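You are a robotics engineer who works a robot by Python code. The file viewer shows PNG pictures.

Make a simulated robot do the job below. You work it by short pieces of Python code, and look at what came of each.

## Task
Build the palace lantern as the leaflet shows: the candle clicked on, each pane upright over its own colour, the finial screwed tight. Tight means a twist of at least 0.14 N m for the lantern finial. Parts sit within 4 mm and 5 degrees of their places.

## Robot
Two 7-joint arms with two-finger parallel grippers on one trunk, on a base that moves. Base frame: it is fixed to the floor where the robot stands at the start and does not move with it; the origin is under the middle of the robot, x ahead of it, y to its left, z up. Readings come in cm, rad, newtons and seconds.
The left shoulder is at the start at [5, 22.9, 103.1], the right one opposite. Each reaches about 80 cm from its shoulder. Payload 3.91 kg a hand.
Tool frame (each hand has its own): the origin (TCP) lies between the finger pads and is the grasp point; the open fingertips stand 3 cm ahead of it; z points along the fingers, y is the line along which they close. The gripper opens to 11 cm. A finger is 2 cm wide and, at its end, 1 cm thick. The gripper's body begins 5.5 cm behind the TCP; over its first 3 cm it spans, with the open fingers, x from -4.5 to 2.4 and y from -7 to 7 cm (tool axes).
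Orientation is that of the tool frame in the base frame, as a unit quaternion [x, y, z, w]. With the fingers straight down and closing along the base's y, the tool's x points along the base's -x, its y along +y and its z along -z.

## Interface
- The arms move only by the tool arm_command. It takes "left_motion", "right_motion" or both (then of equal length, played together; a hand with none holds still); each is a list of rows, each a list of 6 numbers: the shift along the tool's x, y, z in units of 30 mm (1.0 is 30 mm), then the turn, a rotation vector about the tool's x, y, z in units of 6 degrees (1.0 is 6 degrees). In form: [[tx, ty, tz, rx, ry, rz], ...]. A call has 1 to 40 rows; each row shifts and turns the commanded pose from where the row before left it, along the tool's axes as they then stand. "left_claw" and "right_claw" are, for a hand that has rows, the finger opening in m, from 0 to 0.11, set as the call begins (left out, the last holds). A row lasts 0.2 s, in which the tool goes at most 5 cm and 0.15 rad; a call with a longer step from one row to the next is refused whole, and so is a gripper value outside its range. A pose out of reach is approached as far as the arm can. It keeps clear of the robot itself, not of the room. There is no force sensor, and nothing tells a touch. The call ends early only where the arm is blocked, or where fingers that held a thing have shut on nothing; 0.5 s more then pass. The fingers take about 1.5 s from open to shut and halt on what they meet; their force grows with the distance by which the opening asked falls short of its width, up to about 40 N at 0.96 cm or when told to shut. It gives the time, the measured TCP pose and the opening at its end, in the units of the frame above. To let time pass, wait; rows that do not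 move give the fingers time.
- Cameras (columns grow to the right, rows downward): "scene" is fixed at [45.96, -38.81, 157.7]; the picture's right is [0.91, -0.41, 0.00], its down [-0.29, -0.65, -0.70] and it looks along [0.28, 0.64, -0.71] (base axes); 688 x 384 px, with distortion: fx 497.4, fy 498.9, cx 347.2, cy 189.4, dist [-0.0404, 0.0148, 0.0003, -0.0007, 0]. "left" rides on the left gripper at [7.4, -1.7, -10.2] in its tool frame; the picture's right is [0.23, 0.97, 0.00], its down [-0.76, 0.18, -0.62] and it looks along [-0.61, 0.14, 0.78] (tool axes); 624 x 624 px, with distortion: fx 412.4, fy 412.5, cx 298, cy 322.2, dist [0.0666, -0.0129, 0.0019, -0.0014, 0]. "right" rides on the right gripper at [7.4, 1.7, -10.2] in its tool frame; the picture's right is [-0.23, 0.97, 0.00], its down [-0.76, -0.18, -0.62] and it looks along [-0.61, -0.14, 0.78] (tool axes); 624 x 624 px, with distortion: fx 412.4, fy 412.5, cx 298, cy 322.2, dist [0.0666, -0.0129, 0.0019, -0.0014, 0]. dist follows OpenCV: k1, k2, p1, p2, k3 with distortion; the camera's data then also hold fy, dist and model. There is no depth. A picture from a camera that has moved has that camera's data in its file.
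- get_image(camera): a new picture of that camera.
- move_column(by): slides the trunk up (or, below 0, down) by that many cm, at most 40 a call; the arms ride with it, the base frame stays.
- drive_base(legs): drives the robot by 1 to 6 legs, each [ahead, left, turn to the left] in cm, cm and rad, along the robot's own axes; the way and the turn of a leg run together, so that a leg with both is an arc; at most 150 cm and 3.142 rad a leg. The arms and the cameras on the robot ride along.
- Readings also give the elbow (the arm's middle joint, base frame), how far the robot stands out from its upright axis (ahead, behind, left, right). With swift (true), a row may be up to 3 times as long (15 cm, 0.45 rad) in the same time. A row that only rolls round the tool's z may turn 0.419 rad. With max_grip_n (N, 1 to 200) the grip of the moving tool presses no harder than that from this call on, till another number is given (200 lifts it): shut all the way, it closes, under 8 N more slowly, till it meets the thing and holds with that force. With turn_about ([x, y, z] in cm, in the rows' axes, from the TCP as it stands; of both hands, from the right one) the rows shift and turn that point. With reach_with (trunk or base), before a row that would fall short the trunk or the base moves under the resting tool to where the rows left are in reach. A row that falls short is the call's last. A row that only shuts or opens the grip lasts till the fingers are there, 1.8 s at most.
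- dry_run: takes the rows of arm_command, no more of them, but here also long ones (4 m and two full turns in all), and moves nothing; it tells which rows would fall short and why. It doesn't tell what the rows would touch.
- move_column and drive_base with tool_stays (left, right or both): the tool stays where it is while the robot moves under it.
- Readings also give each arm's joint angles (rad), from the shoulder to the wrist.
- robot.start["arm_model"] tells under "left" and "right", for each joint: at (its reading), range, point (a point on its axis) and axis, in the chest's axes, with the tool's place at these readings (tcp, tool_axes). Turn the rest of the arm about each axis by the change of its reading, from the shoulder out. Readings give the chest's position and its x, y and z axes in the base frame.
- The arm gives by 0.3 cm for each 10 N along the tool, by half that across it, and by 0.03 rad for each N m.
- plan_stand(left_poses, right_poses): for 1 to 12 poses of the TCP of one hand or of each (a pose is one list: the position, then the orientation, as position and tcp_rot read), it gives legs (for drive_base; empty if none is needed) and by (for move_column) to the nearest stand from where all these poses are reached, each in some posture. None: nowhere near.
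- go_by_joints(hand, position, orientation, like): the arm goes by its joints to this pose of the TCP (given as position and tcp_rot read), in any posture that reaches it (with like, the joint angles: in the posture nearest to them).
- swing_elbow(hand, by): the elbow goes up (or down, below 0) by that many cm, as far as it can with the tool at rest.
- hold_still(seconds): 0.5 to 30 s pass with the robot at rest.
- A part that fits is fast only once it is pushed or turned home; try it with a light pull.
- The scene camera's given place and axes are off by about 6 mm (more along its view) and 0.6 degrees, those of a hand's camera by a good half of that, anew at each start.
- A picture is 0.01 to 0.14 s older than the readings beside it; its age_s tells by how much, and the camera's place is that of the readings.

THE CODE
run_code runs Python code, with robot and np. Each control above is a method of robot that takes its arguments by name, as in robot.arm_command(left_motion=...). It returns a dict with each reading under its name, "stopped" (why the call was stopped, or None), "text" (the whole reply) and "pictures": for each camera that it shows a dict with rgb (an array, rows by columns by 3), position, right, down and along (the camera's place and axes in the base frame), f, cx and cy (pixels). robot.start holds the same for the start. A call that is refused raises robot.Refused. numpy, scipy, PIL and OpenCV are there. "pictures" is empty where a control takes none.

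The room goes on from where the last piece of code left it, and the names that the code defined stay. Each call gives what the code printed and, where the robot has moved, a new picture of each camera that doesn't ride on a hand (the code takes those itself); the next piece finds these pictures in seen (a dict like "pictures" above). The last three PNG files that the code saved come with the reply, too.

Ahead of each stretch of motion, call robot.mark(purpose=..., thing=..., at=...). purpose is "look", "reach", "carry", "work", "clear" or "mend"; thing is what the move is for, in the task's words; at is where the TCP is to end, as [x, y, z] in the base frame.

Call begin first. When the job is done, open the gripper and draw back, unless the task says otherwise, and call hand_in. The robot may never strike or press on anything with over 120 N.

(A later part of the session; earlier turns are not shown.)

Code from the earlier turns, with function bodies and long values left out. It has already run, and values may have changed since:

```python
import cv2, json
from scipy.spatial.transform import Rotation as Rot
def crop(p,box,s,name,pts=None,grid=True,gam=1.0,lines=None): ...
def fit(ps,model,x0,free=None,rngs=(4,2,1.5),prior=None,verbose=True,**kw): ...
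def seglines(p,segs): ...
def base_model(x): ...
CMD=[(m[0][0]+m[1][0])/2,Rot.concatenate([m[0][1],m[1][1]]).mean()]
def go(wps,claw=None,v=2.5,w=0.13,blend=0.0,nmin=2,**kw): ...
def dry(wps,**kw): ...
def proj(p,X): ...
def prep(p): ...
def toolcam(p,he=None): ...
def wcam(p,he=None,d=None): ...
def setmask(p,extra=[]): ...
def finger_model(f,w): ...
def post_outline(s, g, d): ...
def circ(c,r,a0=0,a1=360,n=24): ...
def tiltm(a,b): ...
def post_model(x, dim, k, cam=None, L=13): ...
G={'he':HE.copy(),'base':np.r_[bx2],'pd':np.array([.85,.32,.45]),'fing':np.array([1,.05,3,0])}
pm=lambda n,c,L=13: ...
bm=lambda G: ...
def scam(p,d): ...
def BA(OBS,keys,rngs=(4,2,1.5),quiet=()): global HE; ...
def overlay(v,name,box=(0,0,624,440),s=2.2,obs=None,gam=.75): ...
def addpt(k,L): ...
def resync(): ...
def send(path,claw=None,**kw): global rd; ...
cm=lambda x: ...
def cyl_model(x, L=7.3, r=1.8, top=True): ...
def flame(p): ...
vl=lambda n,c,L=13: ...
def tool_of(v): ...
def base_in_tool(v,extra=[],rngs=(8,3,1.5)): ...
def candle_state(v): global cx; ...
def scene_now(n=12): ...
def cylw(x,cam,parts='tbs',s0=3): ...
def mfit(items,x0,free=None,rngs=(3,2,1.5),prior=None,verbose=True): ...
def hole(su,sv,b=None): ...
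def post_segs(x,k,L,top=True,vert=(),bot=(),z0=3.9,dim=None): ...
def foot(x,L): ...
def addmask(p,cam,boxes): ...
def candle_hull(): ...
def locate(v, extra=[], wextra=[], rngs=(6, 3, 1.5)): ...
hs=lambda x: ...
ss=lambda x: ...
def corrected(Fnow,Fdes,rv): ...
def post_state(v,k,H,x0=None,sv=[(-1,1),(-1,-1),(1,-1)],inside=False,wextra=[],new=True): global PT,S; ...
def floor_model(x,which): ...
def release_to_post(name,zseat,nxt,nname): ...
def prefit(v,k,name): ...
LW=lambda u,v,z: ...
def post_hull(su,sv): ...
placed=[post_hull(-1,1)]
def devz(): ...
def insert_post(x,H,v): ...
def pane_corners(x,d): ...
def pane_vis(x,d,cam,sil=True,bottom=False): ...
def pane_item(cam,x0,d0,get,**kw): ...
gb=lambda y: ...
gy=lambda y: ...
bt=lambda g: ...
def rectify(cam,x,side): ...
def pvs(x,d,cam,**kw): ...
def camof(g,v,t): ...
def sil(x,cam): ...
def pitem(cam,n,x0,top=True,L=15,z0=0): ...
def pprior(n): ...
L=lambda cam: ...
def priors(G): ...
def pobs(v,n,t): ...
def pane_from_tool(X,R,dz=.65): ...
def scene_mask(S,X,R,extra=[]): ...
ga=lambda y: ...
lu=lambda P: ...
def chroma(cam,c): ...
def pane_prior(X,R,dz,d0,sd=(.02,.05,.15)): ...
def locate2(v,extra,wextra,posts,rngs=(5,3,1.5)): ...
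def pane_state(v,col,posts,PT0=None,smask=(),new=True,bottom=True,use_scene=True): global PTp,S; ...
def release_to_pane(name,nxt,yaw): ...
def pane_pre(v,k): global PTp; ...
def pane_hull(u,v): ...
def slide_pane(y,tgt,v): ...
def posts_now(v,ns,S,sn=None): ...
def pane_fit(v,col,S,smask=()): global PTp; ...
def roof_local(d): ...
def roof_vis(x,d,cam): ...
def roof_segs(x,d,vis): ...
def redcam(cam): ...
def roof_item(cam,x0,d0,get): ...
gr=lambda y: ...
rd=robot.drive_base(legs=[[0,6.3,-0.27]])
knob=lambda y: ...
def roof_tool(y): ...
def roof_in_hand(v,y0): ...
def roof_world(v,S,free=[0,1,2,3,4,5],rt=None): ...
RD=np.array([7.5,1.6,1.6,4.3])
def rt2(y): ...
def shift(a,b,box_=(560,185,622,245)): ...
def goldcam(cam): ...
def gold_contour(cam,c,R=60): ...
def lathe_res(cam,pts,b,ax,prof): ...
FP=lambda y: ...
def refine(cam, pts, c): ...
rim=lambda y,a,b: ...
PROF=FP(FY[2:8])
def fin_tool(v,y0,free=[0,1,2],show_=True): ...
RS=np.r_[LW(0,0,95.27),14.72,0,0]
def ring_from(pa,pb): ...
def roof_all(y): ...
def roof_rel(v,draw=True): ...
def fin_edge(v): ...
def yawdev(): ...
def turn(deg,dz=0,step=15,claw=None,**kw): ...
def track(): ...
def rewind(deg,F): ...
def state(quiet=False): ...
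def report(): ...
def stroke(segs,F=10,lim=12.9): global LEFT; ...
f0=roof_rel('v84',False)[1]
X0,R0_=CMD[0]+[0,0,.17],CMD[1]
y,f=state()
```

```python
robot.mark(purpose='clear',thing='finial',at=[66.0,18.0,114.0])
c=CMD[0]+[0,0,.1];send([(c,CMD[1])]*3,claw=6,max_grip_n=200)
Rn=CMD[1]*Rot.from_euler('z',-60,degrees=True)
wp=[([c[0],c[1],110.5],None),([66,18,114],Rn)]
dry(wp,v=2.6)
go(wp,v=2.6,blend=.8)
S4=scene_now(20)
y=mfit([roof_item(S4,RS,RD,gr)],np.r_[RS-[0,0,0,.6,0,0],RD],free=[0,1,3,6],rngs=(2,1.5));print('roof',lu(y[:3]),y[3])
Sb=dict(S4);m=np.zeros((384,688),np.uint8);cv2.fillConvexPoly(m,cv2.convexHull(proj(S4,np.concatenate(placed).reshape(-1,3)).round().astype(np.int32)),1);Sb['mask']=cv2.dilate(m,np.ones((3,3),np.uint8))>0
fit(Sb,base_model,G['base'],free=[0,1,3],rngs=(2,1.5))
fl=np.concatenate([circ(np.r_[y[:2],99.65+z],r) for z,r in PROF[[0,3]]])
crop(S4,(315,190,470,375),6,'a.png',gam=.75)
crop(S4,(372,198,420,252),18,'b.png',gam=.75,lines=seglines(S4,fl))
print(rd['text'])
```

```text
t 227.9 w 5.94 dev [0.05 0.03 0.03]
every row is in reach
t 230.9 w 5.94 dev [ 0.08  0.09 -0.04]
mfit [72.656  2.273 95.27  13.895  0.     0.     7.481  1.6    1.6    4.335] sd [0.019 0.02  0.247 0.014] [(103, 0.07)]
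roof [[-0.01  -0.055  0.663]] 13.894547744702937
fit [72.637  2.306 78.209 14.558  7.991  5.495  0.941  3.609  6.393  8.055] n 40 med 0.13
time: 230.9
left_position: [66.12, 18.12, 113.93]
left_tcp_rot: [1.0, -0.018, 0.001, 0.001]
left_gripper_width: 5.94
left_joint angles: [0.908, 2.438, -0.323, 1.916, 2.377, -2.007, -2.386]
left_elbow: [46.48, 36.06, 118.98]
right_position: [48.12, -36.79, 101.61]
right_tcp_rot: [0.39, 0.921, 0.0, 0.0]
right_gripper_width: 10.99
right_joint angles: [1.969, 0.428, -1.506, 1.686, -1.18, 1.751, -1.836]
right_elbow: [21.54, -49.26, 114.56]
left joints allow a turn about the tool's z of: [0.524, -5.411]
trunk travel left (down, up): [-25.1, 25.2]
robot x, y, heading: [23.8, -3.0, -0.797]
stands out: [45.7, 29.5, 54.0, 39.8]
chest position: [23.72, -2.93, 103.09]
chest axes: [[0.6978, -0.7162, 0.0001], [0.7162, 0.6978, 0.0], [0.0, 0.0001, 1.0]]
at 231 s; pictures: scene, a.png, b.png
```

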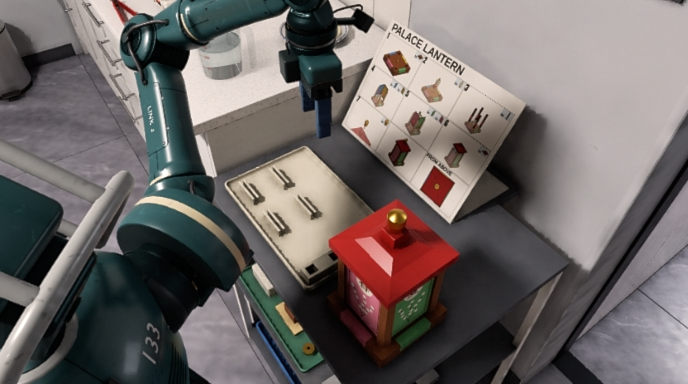

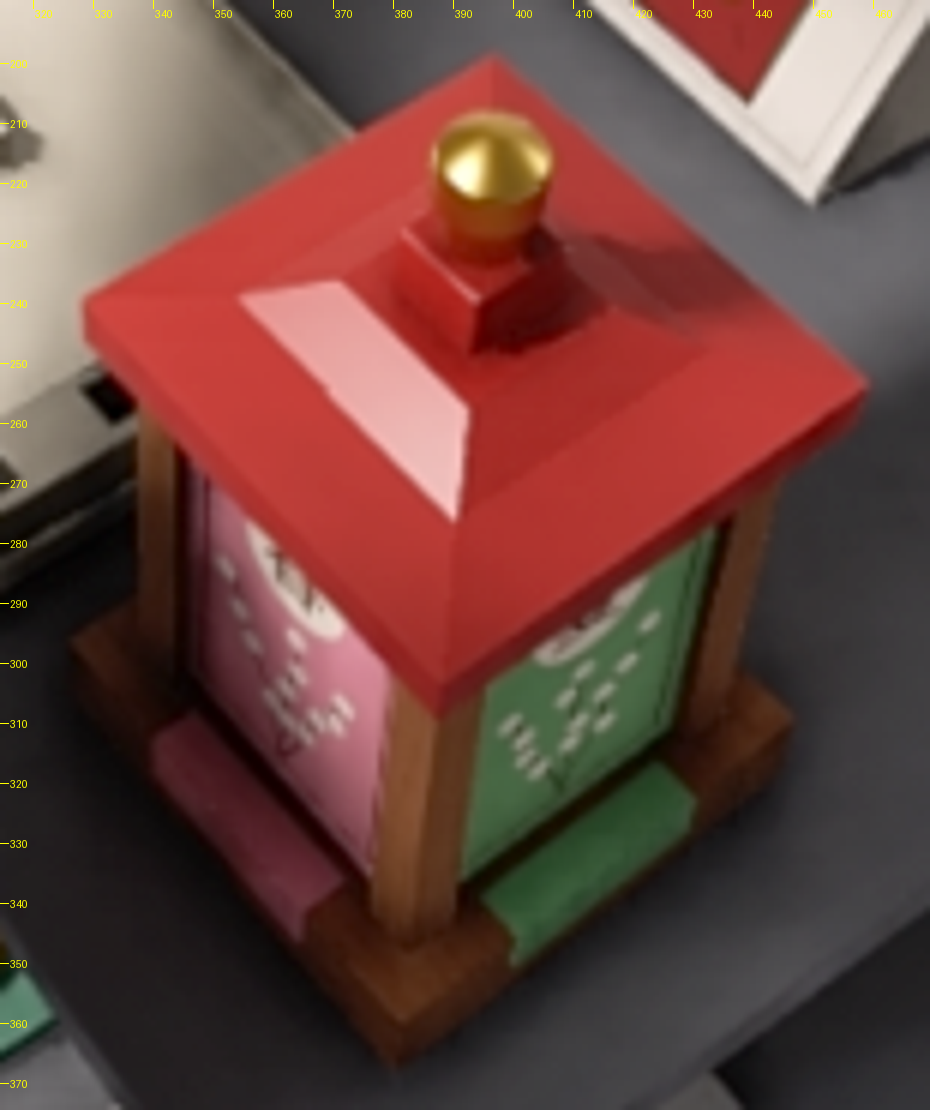

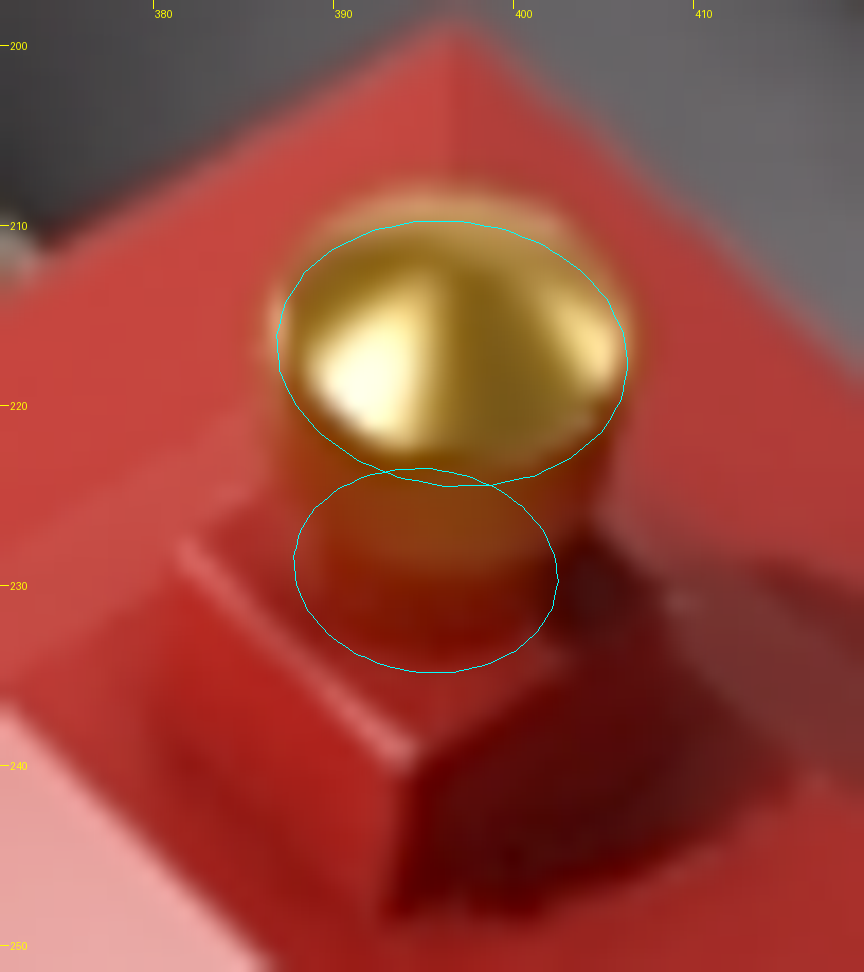

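Request:
hand_in()

```text
Handed in.
```

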